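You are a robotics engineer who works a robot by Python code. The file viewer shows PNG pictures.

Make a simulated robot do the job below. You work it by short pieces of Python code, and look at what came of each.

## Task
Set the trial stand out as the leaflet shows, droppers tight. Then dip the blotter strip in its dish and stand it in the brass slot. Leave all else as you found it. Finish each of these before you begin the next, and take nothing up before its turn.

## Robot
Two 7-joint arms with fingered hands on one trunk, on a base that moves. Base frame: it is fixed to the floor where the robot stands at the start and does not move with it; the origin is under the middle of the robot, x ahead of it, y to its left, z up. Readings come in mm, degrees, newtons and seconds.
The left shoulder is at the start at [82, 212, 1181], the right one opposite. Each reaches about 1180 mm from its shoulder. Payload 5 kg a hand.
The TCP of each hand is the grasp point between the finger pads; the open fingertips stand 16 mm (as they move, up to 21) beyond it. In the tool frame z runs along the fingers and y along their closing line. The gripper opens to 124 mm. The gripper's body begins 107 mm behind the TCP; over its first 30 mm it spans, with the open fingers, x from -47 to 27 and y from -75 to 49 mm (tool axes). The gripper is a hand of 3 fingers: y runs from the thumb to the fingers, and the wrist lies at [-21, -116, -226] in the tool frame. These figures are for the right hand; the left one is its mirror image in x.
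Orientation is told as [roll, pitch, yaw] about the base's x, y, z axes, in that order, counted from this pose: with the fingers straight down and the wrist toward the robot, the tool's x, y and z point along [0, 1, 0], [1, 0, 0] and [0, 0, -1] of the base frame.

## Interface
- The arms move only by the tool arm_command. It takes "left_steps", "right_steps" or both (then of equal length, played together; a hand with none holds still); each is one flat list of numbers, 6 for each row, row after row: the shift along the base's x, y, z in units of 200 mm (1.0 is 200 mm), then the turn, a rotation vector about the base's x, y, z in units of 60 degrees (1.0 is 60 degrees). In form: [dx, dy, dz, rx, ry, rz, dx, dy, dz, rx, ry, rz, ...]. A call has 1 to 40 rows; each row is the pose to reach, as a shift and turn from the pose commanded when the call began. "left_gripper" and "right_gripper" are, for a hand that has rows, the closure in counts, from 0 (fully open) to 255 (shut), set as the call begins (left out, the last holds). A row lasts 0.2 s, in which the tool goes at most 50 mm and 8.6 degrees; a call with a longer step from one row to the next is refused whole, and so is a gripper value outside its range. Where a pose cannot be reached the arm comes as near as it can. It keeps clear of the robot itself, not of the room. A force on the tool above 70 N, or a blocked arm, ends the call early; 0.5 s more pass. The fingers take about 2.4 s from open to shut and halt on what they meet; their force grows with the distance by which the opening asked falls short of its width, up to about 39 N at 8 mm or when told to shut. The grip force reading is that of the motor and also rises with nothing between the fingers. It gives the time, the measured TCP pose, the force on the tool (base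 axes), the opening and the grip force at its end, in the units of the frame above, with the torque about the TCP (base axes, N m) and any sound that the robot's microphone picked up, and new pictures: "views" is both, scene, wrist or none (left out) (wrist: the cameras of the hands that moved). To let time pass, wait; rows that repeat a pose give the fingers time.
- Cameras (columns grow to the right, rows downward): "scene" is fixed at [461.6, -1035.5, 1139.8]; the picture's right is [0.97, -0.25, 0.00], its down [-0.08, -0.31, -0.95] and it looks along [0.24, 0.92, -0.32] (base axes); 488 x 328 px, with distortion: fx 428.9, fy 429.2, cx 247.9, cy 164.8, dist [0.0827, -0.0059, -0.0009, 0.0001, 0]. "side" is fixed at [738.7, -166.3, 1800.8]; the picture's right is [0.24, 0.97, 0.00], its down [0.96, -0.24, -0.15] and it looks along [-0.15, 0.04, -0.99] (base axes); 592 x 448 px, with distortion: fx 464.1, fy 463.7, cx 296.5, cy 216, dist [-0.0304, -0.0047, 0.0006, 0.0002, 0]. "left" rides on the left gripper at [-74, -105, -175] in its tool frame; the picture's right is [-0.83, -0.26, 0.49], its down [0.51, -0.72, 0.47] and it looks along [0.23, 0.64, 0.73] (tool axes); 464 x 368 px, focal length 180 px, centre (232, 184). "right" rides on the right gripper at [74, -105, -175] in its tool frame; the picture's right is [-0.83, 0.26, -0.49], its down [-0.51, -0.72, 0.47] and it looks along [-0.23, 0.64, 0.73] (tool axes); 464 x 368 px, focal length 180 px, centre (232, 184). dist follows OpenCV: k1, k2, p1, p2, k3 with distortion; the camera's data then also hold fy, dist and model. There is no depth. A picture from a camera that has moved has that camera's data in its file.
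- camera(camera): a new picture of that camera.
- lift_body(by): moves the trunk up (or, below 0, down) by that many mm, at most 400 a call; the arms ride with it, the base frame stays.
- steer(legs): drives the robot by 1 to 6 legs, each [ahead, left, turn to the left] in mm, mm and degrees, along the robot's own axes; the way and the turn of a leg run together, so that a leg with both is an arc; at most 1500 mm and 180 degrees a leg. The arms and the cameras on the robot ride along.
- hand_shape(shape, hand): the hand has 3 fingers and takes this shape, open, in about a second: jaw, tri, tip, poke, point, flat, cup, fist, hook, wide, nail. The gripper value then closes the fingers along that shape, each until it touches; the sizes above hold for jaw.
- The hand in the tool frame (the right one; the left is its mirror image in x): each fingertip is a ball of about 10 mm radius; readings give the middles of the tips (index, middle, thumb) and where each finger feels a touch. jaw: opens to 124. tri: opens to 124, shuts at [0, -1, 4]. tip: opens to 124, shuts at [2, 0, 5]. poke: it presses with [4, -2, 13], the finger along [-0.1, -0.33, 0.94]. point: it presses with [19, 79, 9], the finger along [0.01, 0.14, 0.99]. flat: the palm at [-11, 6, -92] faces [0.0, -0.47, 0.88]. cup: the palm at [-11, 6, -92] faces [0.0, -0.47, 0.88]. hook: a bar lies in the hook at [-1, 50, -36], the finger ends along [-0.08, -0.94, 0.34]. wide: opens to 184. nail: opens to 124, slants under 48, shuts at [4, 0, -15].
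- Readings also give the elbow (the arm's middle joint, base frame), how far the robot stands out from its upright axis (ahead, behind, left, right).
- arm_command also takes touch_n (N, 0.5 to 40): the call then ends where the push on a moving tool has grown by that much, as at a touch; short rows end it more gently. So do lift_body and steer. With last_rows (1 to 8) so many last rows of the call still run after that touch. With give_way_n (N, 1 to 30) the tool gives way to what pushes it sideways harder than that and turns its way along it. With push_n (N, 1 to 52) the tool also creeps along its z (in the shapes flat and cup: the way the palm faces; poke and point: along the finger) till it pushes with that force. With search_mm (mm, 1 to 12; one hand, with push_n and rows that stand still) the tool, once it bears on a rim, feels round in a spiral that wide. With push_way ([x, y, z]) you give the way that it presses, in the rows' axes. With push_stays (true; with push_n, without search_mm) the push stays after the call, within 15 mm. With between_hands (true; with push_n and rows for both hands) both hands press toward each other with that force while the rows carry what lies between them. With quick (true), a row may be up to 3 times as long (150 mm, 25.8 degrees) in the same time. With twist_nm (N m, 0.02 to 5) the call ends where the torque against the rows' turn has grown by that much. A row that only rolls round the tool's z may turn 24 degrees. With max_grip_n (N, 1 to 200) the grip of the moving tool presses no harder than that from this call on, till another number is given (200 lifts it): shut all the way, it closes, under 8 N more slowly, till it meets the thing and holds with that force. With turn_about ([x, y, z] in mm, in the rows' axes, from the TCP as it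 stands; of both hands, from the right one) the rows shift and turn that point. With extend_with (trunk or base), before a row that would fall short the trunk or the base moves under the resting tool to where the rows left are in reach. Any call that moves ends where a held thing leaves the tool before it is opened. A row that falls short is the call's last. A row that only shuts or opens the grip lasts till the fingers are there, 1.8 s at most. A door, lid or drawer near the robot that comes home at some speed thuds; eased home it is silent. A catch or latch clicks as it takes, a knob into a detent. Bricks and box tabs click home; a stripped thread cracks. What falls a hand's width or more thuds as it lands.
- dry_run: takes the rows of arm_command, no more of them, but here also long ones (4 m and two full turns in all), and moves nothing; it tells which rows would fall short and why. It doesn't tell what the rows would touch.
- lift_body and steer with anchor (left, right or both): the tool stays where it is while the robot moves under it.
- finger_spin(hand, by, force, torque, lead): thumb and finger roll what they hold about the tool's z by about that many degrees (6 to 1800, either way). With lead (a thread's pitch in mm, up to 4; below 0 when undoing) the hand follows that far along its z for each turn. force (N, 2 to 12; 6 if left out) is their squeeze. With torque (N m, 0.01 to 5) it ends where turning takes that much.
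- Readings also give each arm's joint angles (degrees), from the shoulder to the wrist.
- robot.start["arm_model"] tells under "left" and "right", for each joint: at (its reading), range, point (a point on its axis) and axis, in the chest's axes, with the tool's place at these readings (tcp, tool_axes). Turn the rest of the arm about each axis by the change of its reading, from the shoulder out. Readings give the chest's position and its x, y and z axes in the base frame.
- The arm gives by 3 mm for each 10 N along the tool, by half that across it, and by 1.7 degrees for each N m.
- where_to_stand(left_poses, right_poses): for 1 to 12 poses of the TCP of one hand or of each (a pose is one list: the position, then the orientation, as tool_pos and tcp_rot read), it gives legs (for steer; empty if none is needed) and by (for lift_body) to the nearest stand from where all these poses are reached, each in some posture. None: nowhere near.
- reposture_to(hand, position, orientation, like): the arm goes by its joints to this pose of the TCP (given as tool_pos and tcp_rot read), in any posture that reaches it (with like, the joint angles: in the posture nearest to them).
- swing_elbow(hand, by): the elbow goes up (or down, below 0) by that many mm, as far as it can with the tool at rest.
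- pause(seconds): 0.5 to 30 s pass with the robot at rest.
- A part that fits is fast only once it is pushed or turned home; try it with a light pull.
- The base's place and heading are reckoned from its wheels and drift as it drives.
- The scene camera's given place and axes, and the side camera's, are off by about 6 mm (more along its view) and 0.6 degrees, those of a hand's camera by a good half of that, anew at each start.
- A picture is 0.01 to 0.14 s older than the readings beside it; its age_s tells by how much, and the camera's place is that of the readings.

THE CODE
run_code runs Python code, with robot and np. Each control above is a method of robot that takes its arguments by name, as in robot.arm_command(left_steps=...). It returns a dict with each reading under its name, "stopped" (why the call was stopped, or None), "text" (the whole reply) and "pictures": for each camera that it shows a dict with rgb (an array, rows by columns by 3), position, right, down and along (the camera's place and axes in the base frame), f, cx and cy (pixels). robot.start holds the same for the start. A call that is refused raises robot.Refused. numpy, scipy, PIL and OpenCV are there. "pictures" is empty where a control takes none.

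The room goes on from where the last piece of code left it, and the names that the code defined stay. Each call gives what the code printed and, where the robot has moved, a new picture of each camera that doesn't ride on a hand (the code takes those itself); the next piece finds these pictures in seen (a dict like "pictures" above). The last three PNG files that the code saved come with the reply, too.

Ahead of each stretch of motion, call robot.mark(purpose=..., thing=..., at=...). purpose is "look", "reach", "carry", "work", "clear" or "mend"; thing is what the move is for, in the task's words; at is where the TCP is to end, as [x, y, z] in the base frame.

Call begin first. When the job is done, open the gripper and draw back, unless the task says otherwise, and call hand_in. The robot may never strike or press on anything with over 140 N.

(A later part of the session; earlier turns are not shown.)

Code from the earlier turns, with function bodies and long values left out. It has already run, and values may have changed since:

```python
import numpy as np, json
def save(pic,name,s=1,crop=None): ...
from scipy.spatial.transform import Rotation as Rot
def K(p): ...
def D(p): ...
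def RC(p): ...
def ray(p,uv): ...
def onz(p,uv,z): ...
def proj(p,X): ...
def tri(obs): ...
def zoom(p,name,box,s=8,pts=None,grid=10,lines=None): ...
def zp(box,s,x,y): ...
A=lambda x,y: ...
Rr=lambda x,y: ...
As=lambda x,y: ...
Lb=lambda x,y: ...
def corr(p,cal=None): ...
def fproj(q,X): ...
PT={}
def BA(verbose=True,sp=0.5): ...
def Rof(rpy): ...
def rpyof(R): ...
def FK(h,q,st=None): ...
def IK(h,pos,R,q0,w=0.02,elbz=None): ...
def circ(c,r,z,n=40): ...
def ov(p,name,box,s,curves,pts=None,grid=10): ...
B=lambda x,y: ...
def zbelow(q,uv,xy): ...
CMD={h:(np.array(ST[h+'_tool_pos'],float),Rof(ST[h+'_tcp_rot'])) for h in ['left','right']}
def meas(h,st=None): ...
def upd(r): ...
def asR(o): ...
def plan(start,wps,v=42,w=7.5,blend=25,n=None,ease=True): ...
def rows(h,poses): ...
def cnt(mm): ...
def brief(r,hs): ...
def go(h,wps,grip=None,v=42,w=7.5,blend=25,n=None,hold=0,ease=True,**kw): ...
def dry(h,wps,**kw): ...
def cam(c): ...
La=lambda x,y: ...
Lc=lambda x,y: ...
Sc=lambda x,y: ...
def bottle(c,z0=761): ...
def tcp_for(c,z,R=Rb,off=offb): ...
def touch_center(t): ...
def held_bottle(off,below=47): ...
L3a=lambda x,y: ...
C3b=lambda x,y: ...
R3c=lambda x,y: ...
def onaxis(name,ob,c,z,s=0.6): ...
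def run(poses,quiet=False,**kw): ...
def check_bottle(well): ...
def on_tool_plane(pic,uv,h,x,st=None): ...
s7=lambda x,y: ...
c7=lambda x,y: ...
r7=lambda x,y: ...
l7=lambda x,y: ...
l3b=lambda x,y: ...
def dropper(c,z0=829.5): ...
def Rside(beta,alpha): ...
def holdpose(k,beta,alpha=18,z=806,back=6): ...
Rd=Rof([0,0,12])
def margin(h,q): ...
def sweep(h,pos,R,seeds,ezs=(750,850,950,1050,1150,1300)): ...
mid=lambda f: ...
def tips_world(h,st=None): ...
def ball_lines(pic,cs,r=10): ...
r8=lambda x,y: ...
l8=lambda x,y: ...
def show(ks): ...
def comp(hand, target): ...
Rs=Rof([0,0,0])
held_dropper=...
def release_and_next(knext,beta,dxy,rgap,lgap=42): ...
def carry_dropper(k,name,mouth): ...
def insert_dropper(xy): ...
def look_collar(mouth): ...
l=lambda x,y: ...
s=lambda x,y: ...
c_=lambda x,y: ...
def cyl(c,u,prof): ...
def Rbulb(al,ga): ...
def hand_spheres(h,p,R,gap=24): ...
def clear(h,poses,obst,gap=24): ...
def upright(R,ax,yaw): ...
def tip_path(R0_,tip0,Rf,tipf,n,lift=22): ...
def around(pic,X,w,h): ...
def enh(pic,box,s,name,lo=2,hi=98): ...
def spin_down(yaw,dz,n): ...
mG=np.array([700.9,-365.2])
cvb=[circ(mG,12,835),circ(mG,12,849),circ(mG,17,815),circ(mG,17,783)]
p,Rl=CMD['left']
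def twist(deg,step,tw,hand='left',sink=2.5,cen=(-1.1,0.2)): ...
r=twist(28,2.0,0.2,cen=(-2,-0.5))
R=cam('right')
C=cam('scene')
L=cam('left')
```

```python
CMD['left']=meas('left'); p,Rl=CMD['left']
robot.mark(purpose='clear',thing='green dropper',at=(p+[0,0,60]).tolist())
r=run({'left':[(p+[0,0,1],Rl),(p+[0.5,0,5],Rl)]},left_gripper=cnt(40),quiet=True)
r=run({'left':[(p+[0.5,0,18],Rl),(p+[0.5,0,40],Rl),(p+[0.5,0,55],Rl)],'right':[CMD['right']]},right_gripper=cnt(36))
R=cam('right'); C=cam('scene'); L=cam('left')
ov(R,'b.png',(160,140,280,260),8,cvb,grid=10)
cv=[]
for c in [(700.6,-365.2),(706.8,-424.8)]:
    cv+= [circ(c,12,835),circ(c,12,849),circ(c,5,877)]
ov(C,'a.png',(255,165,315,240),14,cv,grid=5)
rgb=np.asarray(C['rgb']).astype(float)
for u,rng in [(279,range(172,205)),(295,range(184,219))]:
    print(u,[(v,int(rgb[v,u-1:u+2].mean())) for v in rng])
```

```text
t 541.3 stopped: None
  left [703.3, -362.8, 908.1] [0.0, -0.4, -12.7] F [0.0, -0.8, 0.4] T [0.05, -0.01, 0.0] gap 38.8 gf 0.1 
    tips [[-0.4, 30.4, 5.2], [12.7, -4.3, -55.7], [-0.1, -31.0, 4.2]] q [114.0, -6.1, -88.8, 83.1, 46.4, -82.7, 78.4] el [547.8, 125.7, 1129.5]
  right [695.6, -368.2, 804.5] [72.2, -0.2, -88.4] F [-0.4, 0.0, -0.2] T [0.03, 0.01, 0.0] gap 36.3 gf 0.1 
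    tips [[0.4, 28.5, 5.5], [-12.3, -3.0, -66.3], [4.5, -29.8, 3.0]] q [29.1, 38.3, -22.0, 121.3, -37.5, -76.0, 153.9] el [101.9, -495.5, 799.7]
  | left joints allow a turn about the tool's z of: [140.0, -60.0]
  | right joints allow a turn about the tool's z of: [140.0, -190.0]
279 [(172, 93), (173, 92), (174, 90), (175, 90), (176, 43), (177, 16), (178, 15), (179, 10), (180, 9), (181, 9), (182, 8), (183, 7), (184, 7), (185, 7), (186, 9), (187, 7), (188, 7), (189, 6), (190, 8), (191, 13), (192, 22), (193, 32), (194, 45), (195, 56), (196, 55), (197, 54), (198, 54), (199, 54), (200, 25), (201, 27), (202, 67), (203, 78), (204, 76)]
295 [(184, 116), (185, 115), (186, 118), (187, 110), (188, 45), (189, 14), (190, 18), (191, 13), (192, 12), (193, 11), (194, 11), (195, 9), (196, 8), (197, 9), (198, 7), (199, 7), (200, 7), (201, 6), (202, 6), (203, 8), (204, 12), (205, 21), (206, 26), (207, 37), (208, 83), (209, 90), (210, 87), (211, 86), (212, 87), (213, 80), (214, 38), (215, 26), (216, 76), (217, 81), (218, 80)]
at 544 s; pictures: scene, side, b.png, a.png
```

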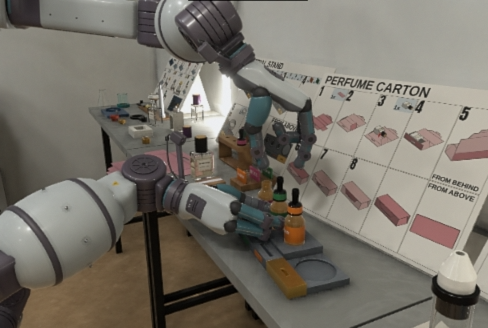

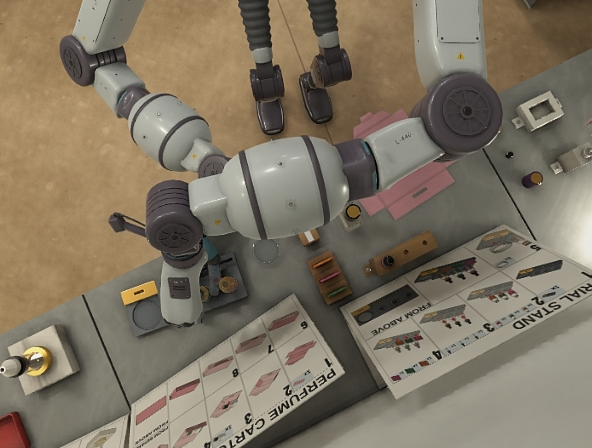

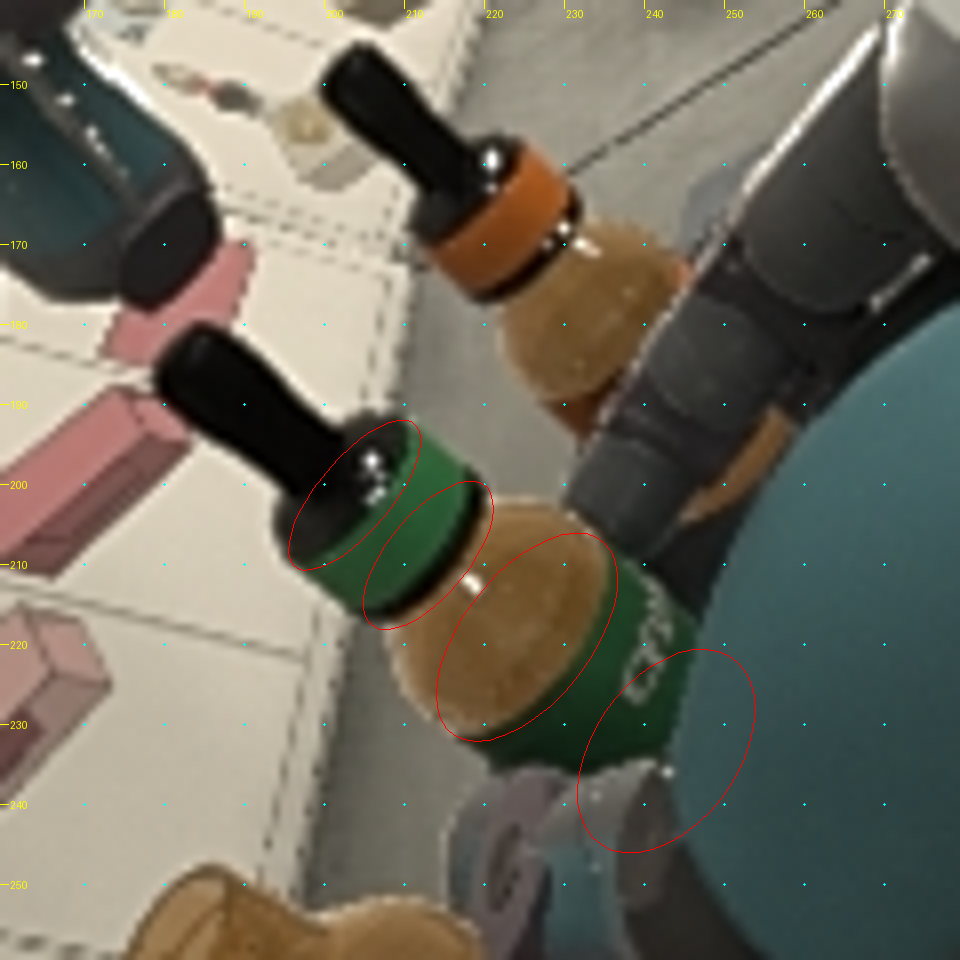

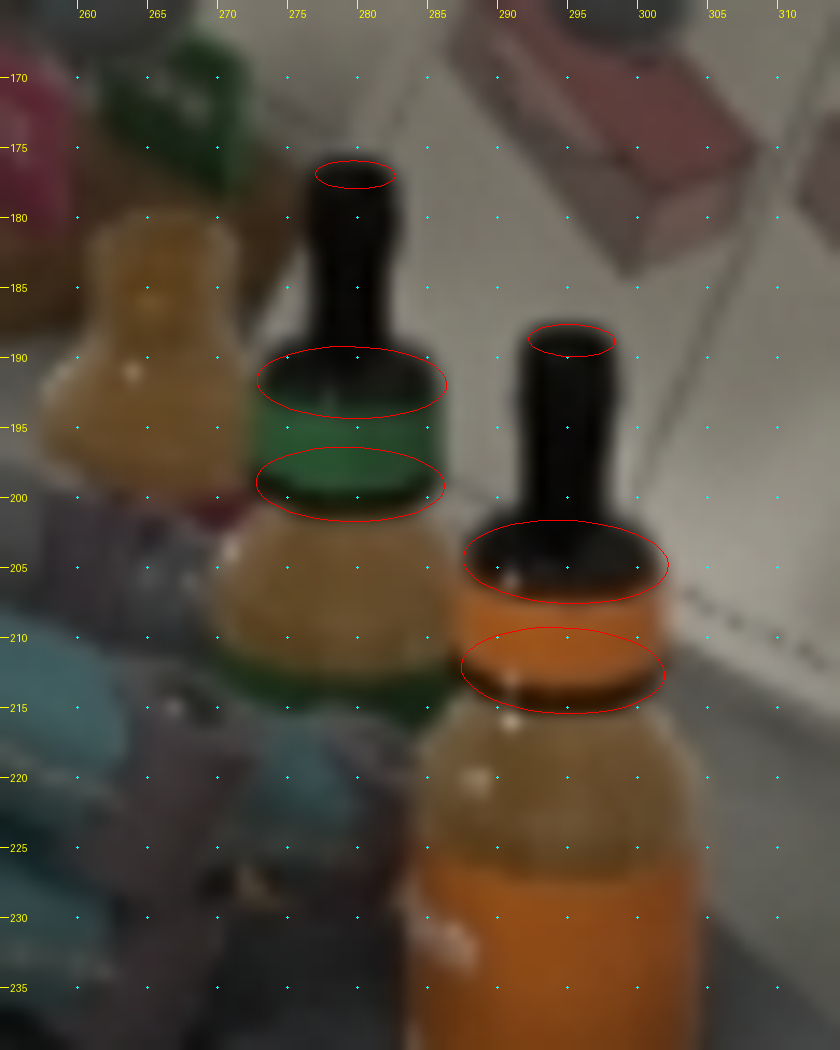

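```python
CMD['right']=meas('right')
imgs=[np.asarray(cam('scene')['rgb']).astype(float) for _ in range(6)]; rgb=np.mean(imgs,0); q=corr(C)
def edge(prof,v0):
    a,b=prof[0],prof[-1]; return v0-0.5+np.clip((prof-b)/(a-b),-0.2,1.2).sum()
from scipy.optimize import brentq
def zfor(c,r,v,top=False):
    return brentq(lambda z:(proj(q,circ(c,r,z,200))[:,1].min() if top else proj(q,circ(c,r,z,200))[:,1].max())-v,780,900)
for nm,c,u,vb,vc,vl,vt in [('G',(700.4,-365.2),279,173,201,209,190),('O',(706.8,-424.8),295,185,215,223,204)]:
    col=rgb[:,u-1:u+2].mean(1)
    e1=edge(col[vb:vb+6].mean(1),vb)
    print(nm,'bulb',e1,zfor(c,3,e1,True))
    print([(v,col[v].round().astype(int).tolist()) for v in range(vc-10,vl+7)])
```

```text
G bulb 175.83850630455868 878.0464130841625
[(191, [13, 14, 12]), (192, [23, 25, 21]), (193, [29, 39, 29]), (194, [38, 59, 40]), (195, [44, 77, 50]), (196, [41, 78, 47]), (197, [38, 77, 45]), (198, [40, 76, 46]), (199, [44, 71, 46]), (200, [25, 37, 17]), (201, [37, 32, 12]), (202, [88, 70, 45]), (203, [105, 81, 49]), (204, [104, 78, 44]), (205, [103, 76, 42]), (206, [101, 75, 41]), (207, [101, 76, 42]), (208, [102, 77, 44]), (209, [104, 80, 48]), (210, [98, 74, 43]), (211, [92, 70, 40]), (212, [84, 70, 41]), (213, [54, 53, 28]), (214, [34, 41, 24]), (215, [51, 58, 48])]
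O bulb 187.70755429650615 877.7337516309351
[(205, [25, 22, 20]), (206, [36, 25, 17]), (207, [64, 34, 15]), (208, [130, 78, 42]), (209, [151, 84, 35]), (210, [153, 82, 28]), (211, [152, 81, 27]), (212, [148, 82, 33]), (213, [129, 76, 37]), (214, [71, 36, 9]), (215, [49, 26, 4]), (216, [100, 77, 51]), (217, [109, 84, 52]), (218, [109, 82, 48]), (219, [105, 78, 45]), (220, [104, 77, 44]), (221, [105, 78, 45]), (222, [105, 79, 46]), (223, [107, 82, 50]), (224, [104, 79, 47]), (225, [98, 72, 40]), (226, [96, 66, 33]), (227, [106, 66, 28]), (228, [130, 77, 33]), (229, [139, 76, 28])]
at 552 s; pictures: none, as the robot has not moved
```

```python
p,Rl=CMD['left']; ph,Rh0=CMD['right']
PT['mP']=np.array([694.2,-305.4,847.4])
h,Rh=holdpose('P',4,z=803.5,back=4.0); gd=np.array([729.8,31.5+0.8,842.])
pl=plan(CMD['left'],[(p+[0,25,12],Rof([0,0,-10])),([705,-150,930],Rof([0,0,0])),(gd+[0,0,75],Rd),(gd+[0,0,16],Rd)],v=44,blend=22)
pr=plan(CMD['right'],[(ph-Rh0[:,2]*45,Rh0),(h-Rh[:,2]*52,Rh),(h-Rh[:,2]*38,Rh)],v=18,blend=8)
n=max(len(pl),len(pr)); print(len(pl),len(pr))
d=robot.dry_run(left_steps=rows('left',pl+[pl[-1]]*(n-len(pl))),right_steps=rows('right',pr+[pr[-1]]*(n-len(pr)))); print(d['text'])
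if 'every row is in reach' in d['text']:
    robot.mark(purpose='reach',thing='pink dropper and its bottle',at=gd.tolist())
    r=run({'left':pl,'right':pr},left_gripper=cnt(42),right_gripper=cnt(38))
    L=cam('left'); R=cam('right'); C=cam('scene')
    cD=(729.8,31.5)
    ov(L,'a.png',(200,180,280,260),12,[circ(cD,12,826),circ(cD,12,841),circ(cD,5.5,866)],grid=10)
    mP=PT['mP'][:2]
    ov(R,'b.png',(140,160,270,270),8,[circ(mP,8.8,847.4),circ(mP,17,815),circ(mP,17,790)],grid=10)
    ov(C,'c.png',around(C,np.r_[cD,850],70,70),14,[circ(cD,12,826),circ(cD,12,841),circ(cD,5.5,866)],grid=10)
```

```text
13 9
every row is in reach
left fingertips at the last pose, as now bent (base frame): [[762.0, 40.0, 854.0], [725.0, 46.0, 915.0], [702.0, 28.0, 855.0]]
right fingertips at the last pose, as now bent (base frame): [[662.0, -334.0, 818.0], [596.0, -305.0, 824.0], [656.0, -276.0, 818.0]]
t 559.8 stopped: None
  left [731.6, 34.9, 858.6] [0.0, -0.2, 11.9] F [-0.1, 0.0, -0.1] T [-0.02, -0.02, 0.0] gap 38.9 gf 0.0 
    tips [[-0.4, 30.4, 5.2], [12.7, -4.3, -55.7], [0.0, -31.8, 4.2]] q [109.6, 34.8, -89.6, 112.5, 42.0, -88.3, 91.0] el [486.1, 455.4, 1105.1]
  right [654.3, -306.6, 819.1] [72.1, 0.1, -86.0] F [-0.4, -0.2, 0.7] T [0.01, -0.06, -0.02] gap 38.1 gf 0.0 
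    tips [[0.4, 29.2, 5.1], [-12.4, -4.1, -57.1], [-0.5, -30.2, 3.0]] q [26.9, 35.9, -25.8, 128.0, -41.5, -80.1, 151.4] el [88.4, -480.4, 785.3]
  | left joints allow a turn about the tool's z of: [240.0, -90.0]
  | right joints allow a turn about the tool's z of: [130.0, -310.0]
at 562 s; pictures: scene, side, a.png, b.png, c.png
```

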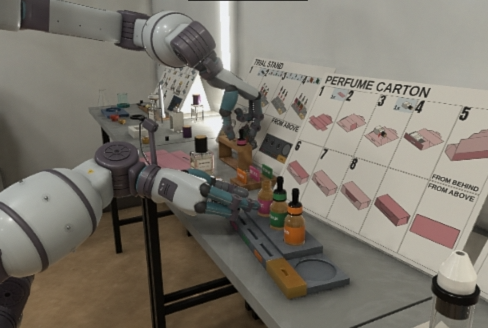

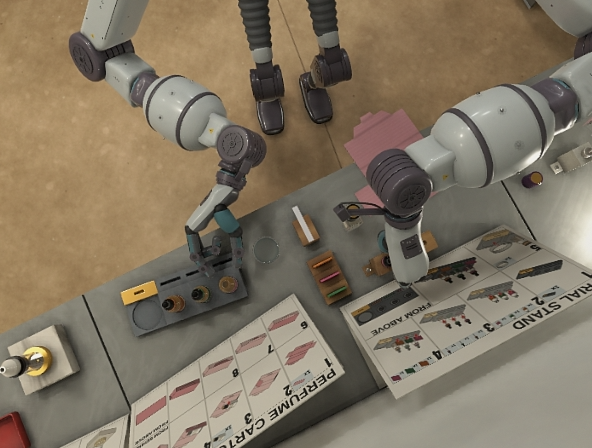

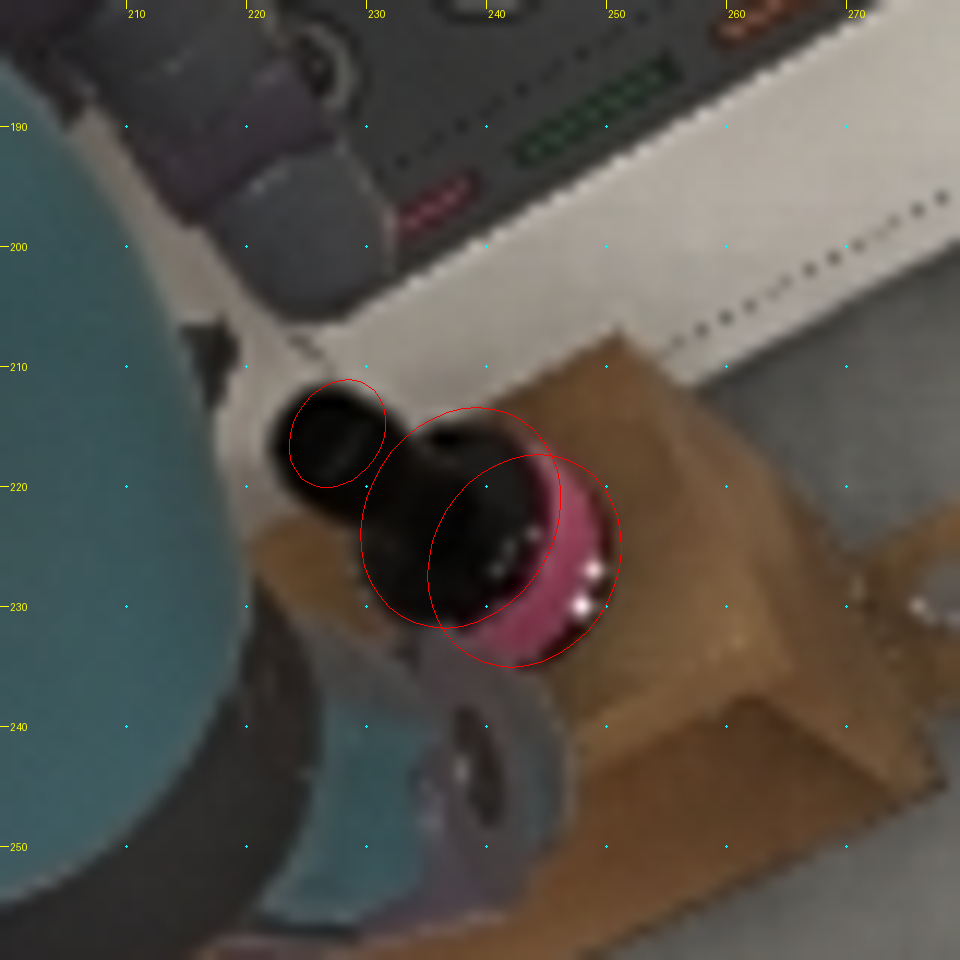

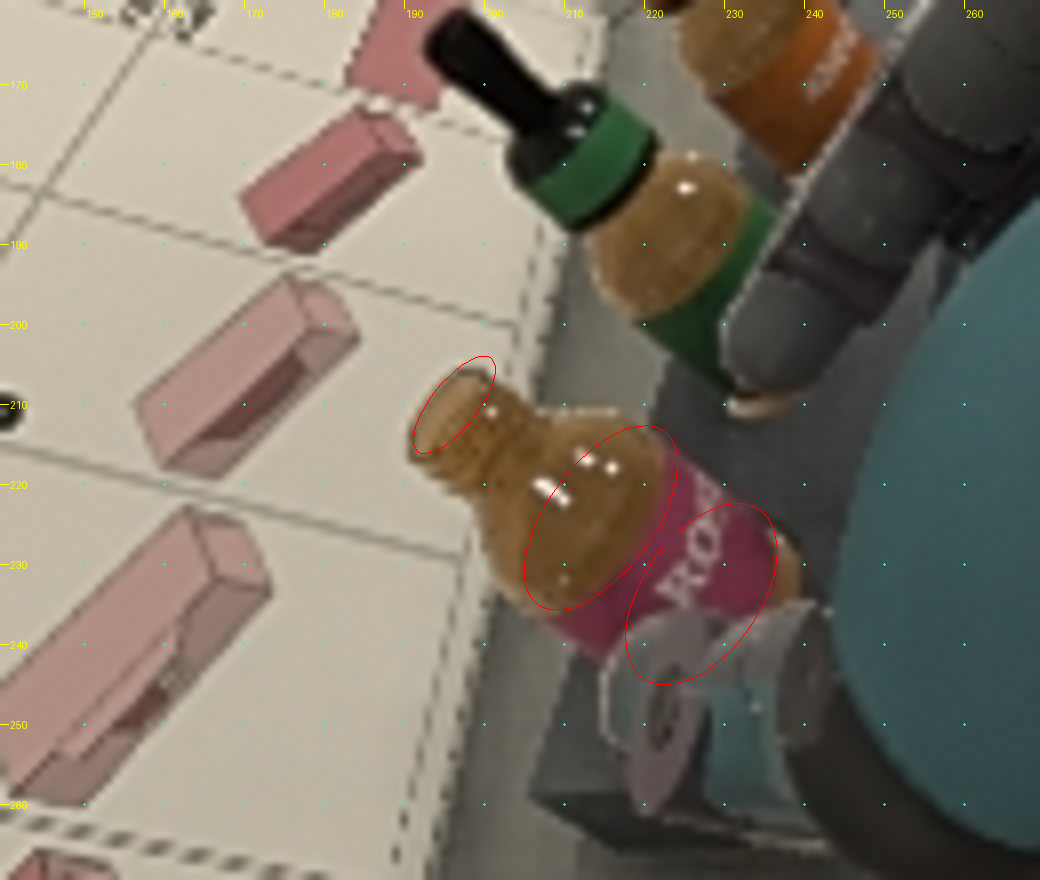

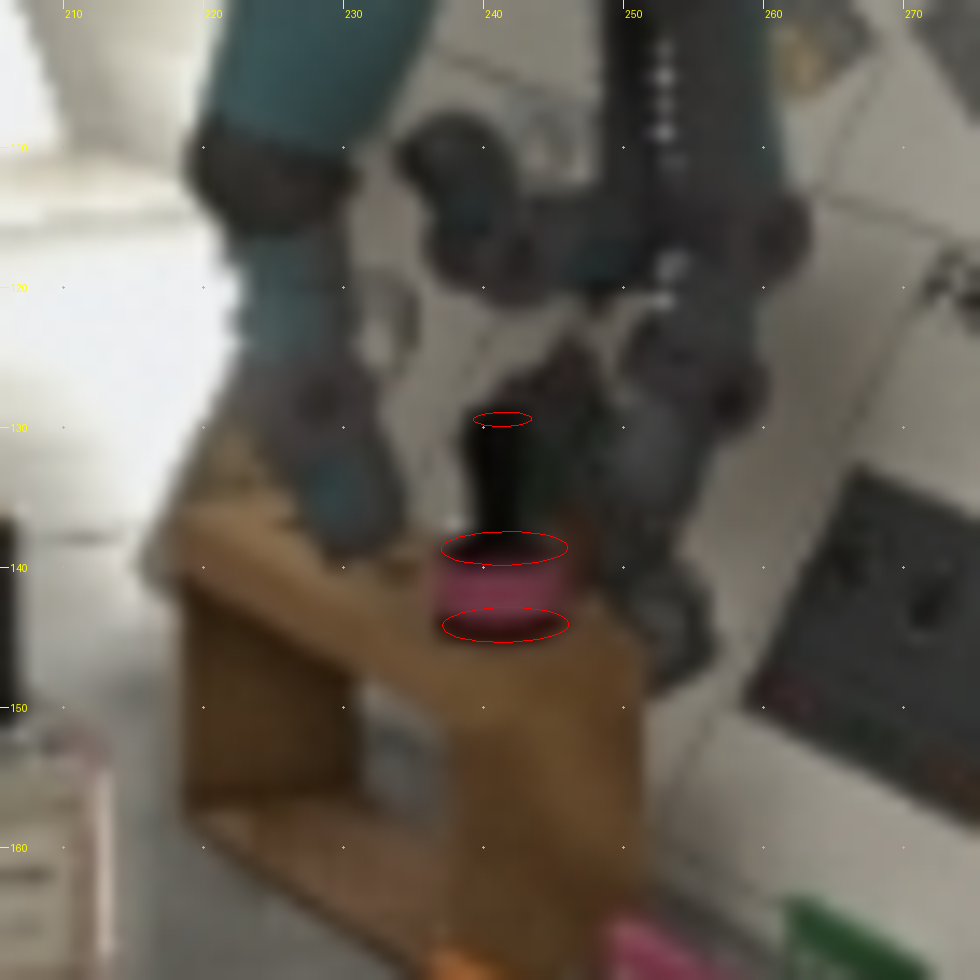

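```python
PT['mP']=np.array([694.3,-305.0,847.4]); h,Rh=holdpose('P',4,z=803.5,back=4.0)
gd=np.array([729.2,32.7,842.])
pr=plan(CMD['right'],[(comp('right',h),Rh)],n=6); pl=plan(CMD['left'],[(comp('left',gd),Rd)],n=5)
r=run({'left':pl,'right':pr},touch_n=6)
print(h,gd)
```

```text
t 568.9 stopped: None
  left [730.7, 33.1, 842.4] [0.0, -0.3, 11.8] F [-0.3, -0.1, -0.9] T [0.01, -0.01, -0.03] gap 38.9 gf 0.0 
    tips [[-0.4, 30.4, 5.2], [12.7, -4.3, -55.7], [0.0, -31.8, 4.2]] q [108.2, 34.5, -90.1, 112.3, 40.5, -87.8, 91.6] el [484.7, 451.6, 1097.5]
  right [691.5, -304.2, 803.9] [72.1, 0.1, -86.0] F [-0.8, 1.0, -0.2] T [0.04, -0.02, 0.01] gap 38.1 gf 0.0 
    tips [[0.4, 29.2, 5.1], [-12.4, -4.1, -57.1], [-0.5, -30.2, 3.0]] q [30.6, 33.9, -26.4, 122.5, -41.0, -77.7, 151.6] el [112.9, -463.7, 779.7]
  | left joints allow a turn about the tool's z of: [240.0, -90.0]
  | right joints allow a turn about the tool's z of: [140.0, -340.0]
[ 690.50504084 -305.2653694   804.73606798] [729.2  32.7 842. ]
at 569 s; pictures: scene, side
```

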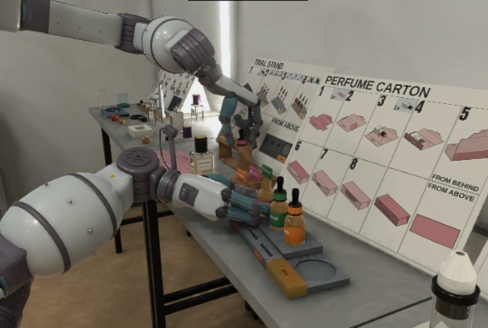

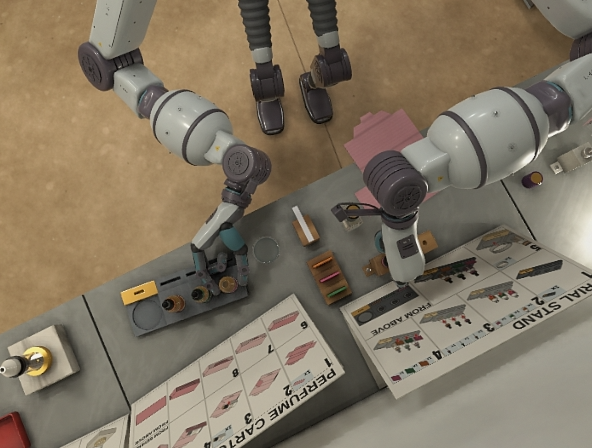

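```python
r=run({'left':[(CMD['left'][0]+[-1.2,-0.3,-0.2],Rd)]*2,'right':[(CMD['right'][0]+[-0.8,-0.7,0.5],Rh)]*2},left_gripper=255,right_gripper=255,max_grip_n=10)
L=cam('left'); R=cam('right'); C=cam('scene'); mP=PT['mP'][:2]
ov(R,'b.png',(160,160,270,260),9,[circ(mP,8.8,847.4),circ(mP,17,815),circ(mP,17,790)],grid=10)
ov(C,'c.png',around(C,np.r_[mP,830],60,60),16,[circ(mP,8.8,847.4),circ(mP,17,815)],grid=10)
S=cam('side'); ov(S,'a.png',around(S,np.r_[mP,830],50,50),18,[circ(mP,8.8,847.4),circ(mP,17,815)],grid=10)
```

```text
t 574.6 stopped: None
  left [729.6, 30.8, 842.0] [0.1, -0.2, 11.9] F [1.5, 1.2, 2.3] T [-0.01, -0.05, -0.02] gap 20.2 gf 0.0 
    tips [[-2.2, 20.2, 6.3], [12.7, -4.3, -55.7], [-0.2, -23.5, 4.7]] q [108.2, 34.5, -90.1, 112.4, 40.3, -87.9, 91.7] el [487.8, 451.5, 1097.5]
  right [690.9, -305.8, 804.6] [72.1, 0.1, -86.0] F [-1.1, -1.6, 0.6] T [-0.03, -0.02, -0.02] gap 28.3 gf 9.8 
    tips [[1.9, 24.3, 5.5], [-12.4, -4.1, -57.1], [0.2, -26.2, 3.9]] q [30.4, 34.0, -26.3, 122.6, -41.0, -77.7, 151.6] el [112.0, -463.7, 778.1]
  | left_touch: [[-1.7, 18.1, 13.6], -, -]
  | right_touch: [[1.0, 16.0, 4.8], -, [0.0, -18.1, 3.1]]
  | left joints allow a turn about the tool's z of: [250.0, -90.0]
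  | right joints allow a turn about the tool's z of: [140.0, -340.0]
at 579 s; pictures: scene, side, b.png, c.png, a.png
```

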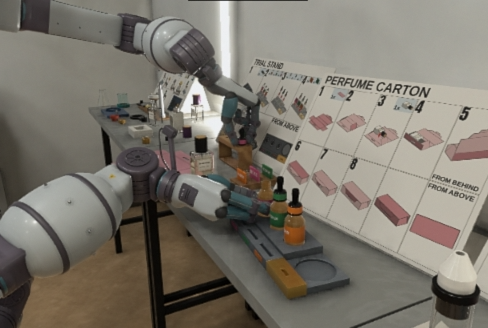

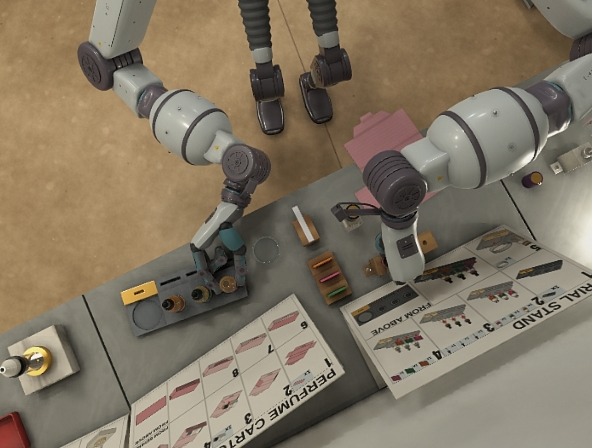

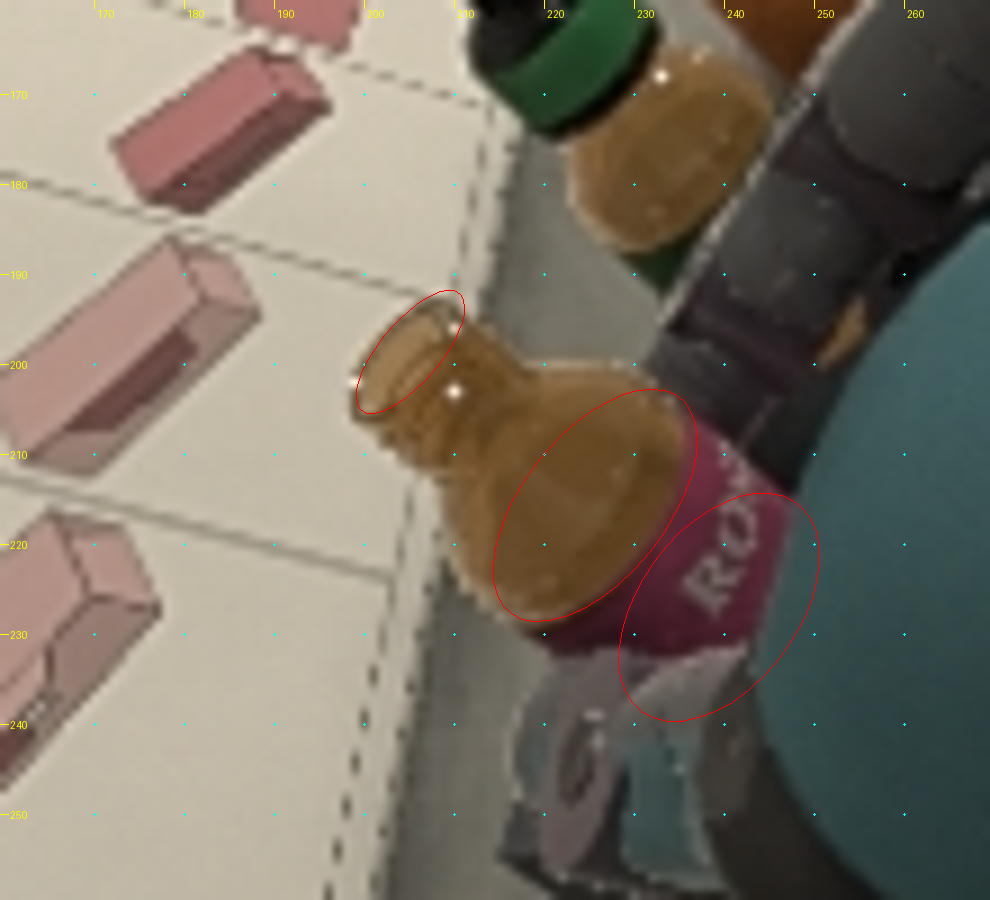

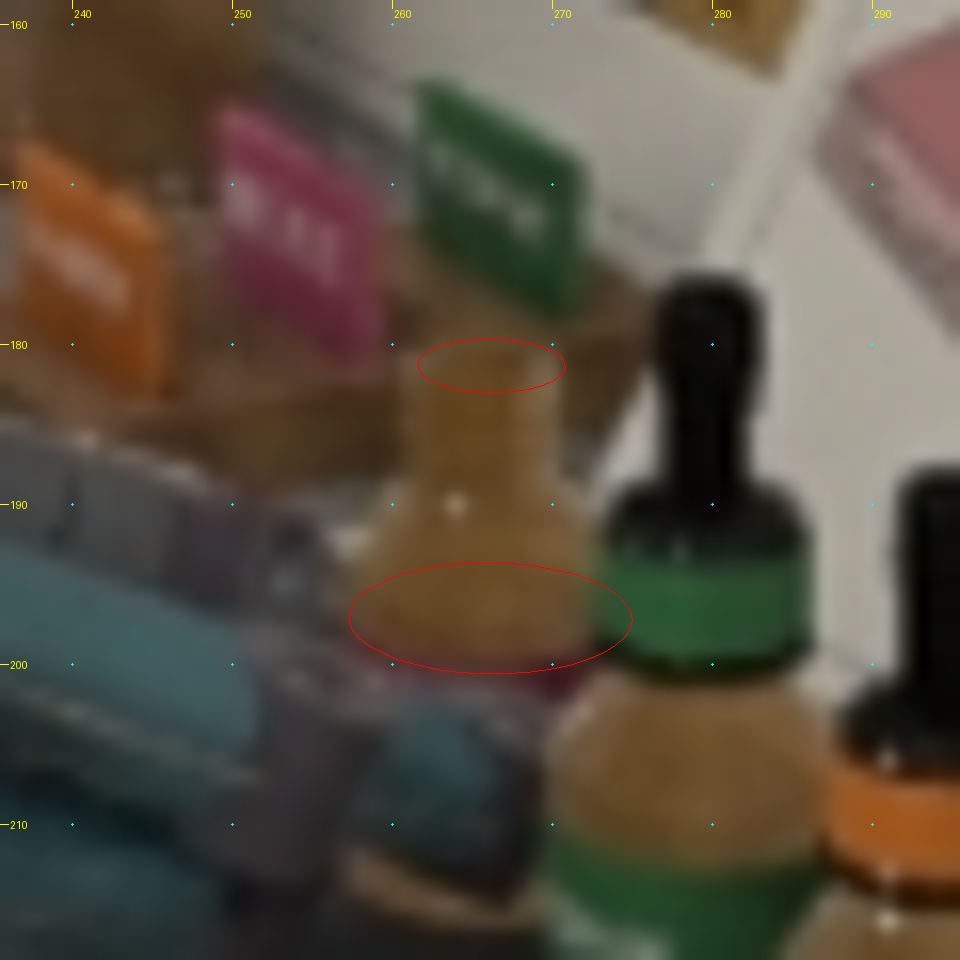

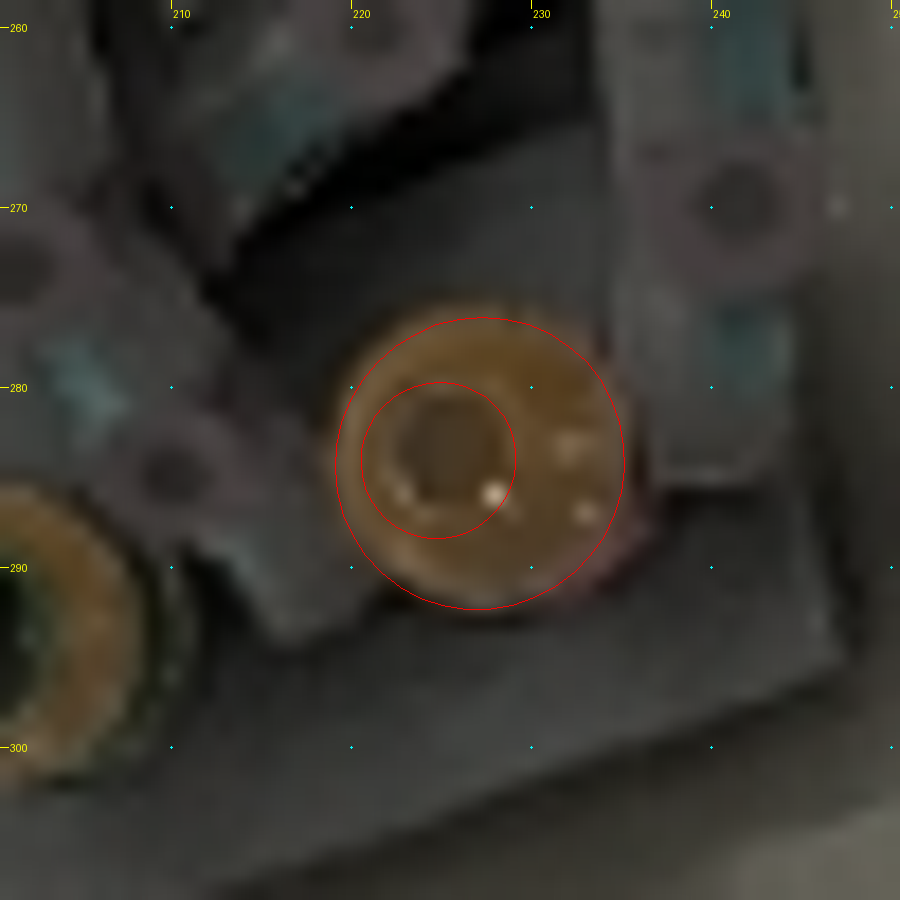

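```python
r=upd(robot.pause(seconds=0.5)); brief(r,['left'])
L=cam('left'); C=cam('scene'); cD=(729.3,31.8)
ov(L,'a.png',(200,180,280,260),12,[circ(cD,12,826),circ(cD,12,841),circ(cD,5.5,866)],grid=10)
ov(C,'c.png',around(C,np.r_[cD,840],50,50),18,[circ(cD,12,826),circ(cD,12,841),circ(cD,5.5,866)],grid=10)
```

```text
t 583.4 stopped: None
  left [728.9, 30.8, 843.0] [-0.1, -0.4, 11.8] F [4.2, 0.6, 1.8] T [0.0, -0.1, -0.06] gap 16.3 gf 10.3 
    tips [[-2.3, 18.5, 6.2], [11.8, -3.3, -71.3], [0.0, -19.8, 2.5]] q [108.2, 34.5, -90.1, 112.4, 40.2, -87.8, 91.7] el [487.8, 451.5, 1097.5]
  | left_mean force: [4.12, -0.02, 1.55]
  | left_touch: [[-0.1, 13.8, 8.7], -, [-0.1, -11.7, 2.7]]
  | right_mean force: [0.59, -0.81, 0.35]
  | right_touch: [[1.8, 16.6, 5.6], -, [-0.2, -18.1, 2.5]]
at 585 s; pictures: scene, side, a.png, c.png
```

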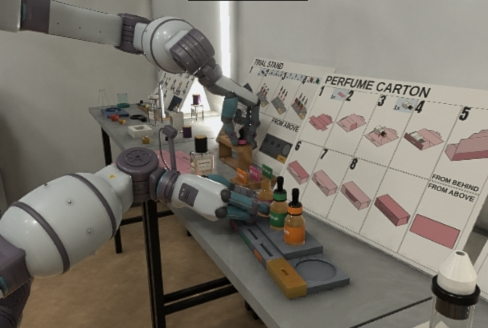

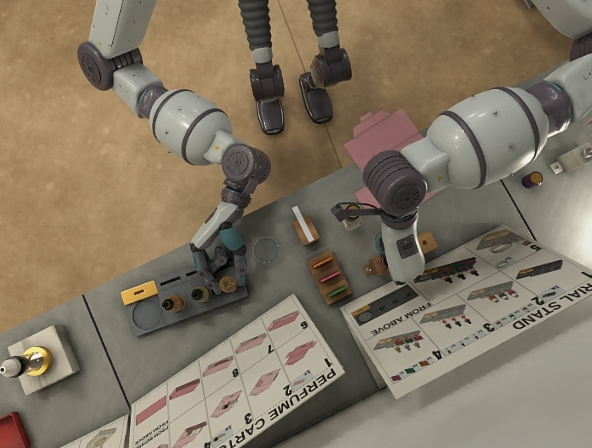

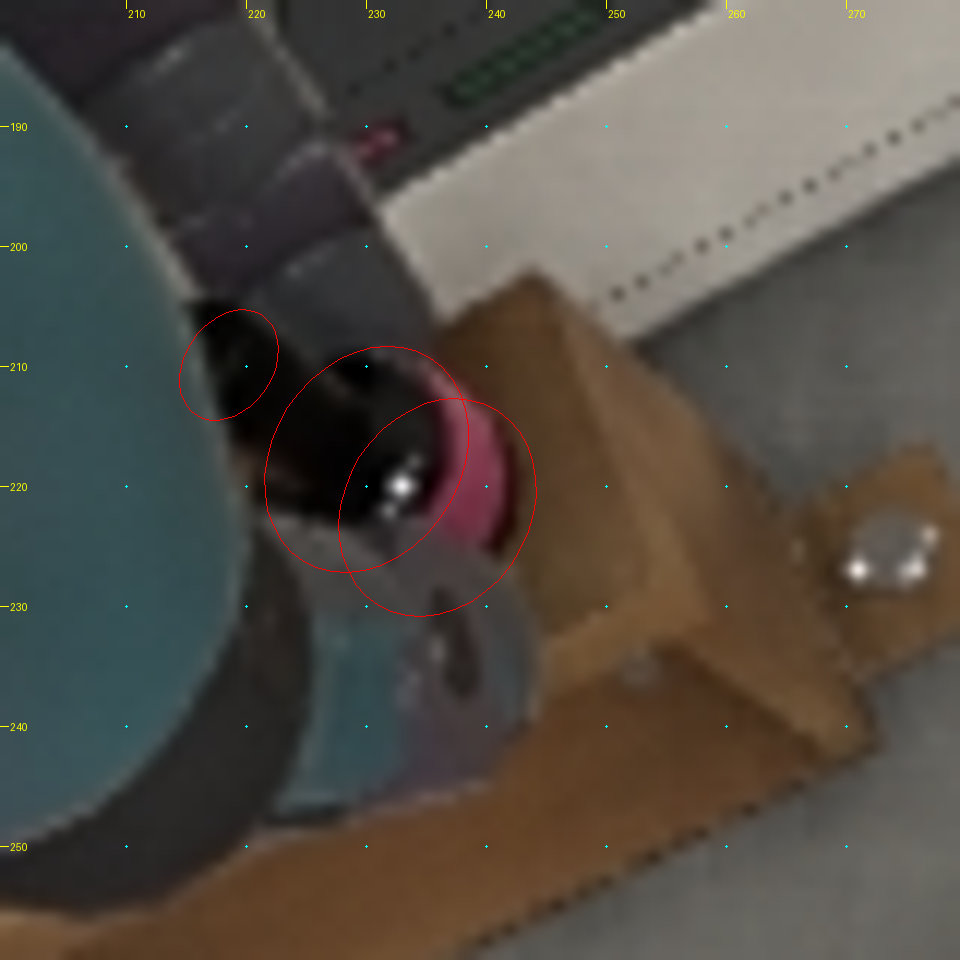

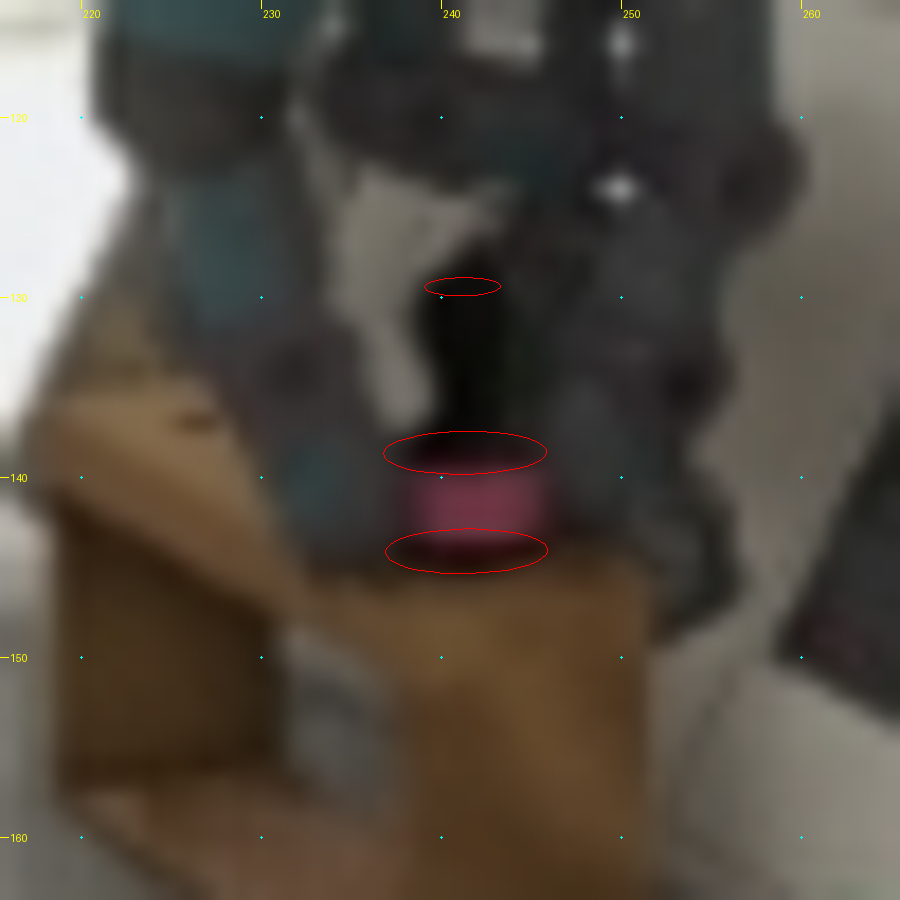

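```python
p=CMD['left'][0]; mP=np.array([693.6,-304.8])
t=np.array([mP[0]+0.5,mP[1]-0.3,932.])
wl=[(p+[0,0,75],Rd),(p+[-12,-5,125],Rd),([697,-170,968],Rof([0,0,5])),(t+[0,0,28],Rs),(t,Rs)]
robot.mark(purpose='carry',thing='pink dropper',at=[t[0],t[1],853])
ps=[(p+[0,0,3],Rd),(p+[0,0,12],Rd)]+plan((p+[0,0,12],Rd),wl,v=40,blend=18)
r=run({'left':ps+[ps[-1]]})
L=cam('left'); R=cam('right'); C=cam('scene')
cv=held_dropper((0,0.0))+[circ(mP,8.8,847.4),circ(mP,5.8,847.4)]
ov(L,'a.png',(200,180,300,270),10,cv,grid=10)
ov(R,'b.png',(120,120,240,230),9,cv,grid=10)
u,v=proj(corr(C),np.r_[mP[:2],847])[0].astype(int); ov(C,'c.png',(u-30,v-65,u+30,v+15),13,cv,grid=10)
```

```text
t 590.1 stopped: None
  left [695.3, -303.4, 932.9] [0.3, -0.4, 0.0] F [1.0, 0.3, 0.4] T [0.02, 0.0, -0.03] gap 17.0 gf 10.1 
    tips [[-2.0, 16.2, 4.9], [11.8, -3.3, -71.3], [1.0, -22.3, 3.6]] q [115.7, -1.9, -87.9, 90.0, 47.5, -93.1, 89.9] el [554.9, 159.9, 1143.5]
  | left_touch: [[-2.1, 10.9, 5.5], -, [-0.4, -13.0, 3.6]]
  | right_touch: [[1.7, 16.4, 4.3], -, [-0.4, -17.0, 2.6]]
  | left joints allow a turn about the tool's z of: [180.0, -80.0]
at 593 s; pictures: scene, side, a.png, b.png, c.png
```

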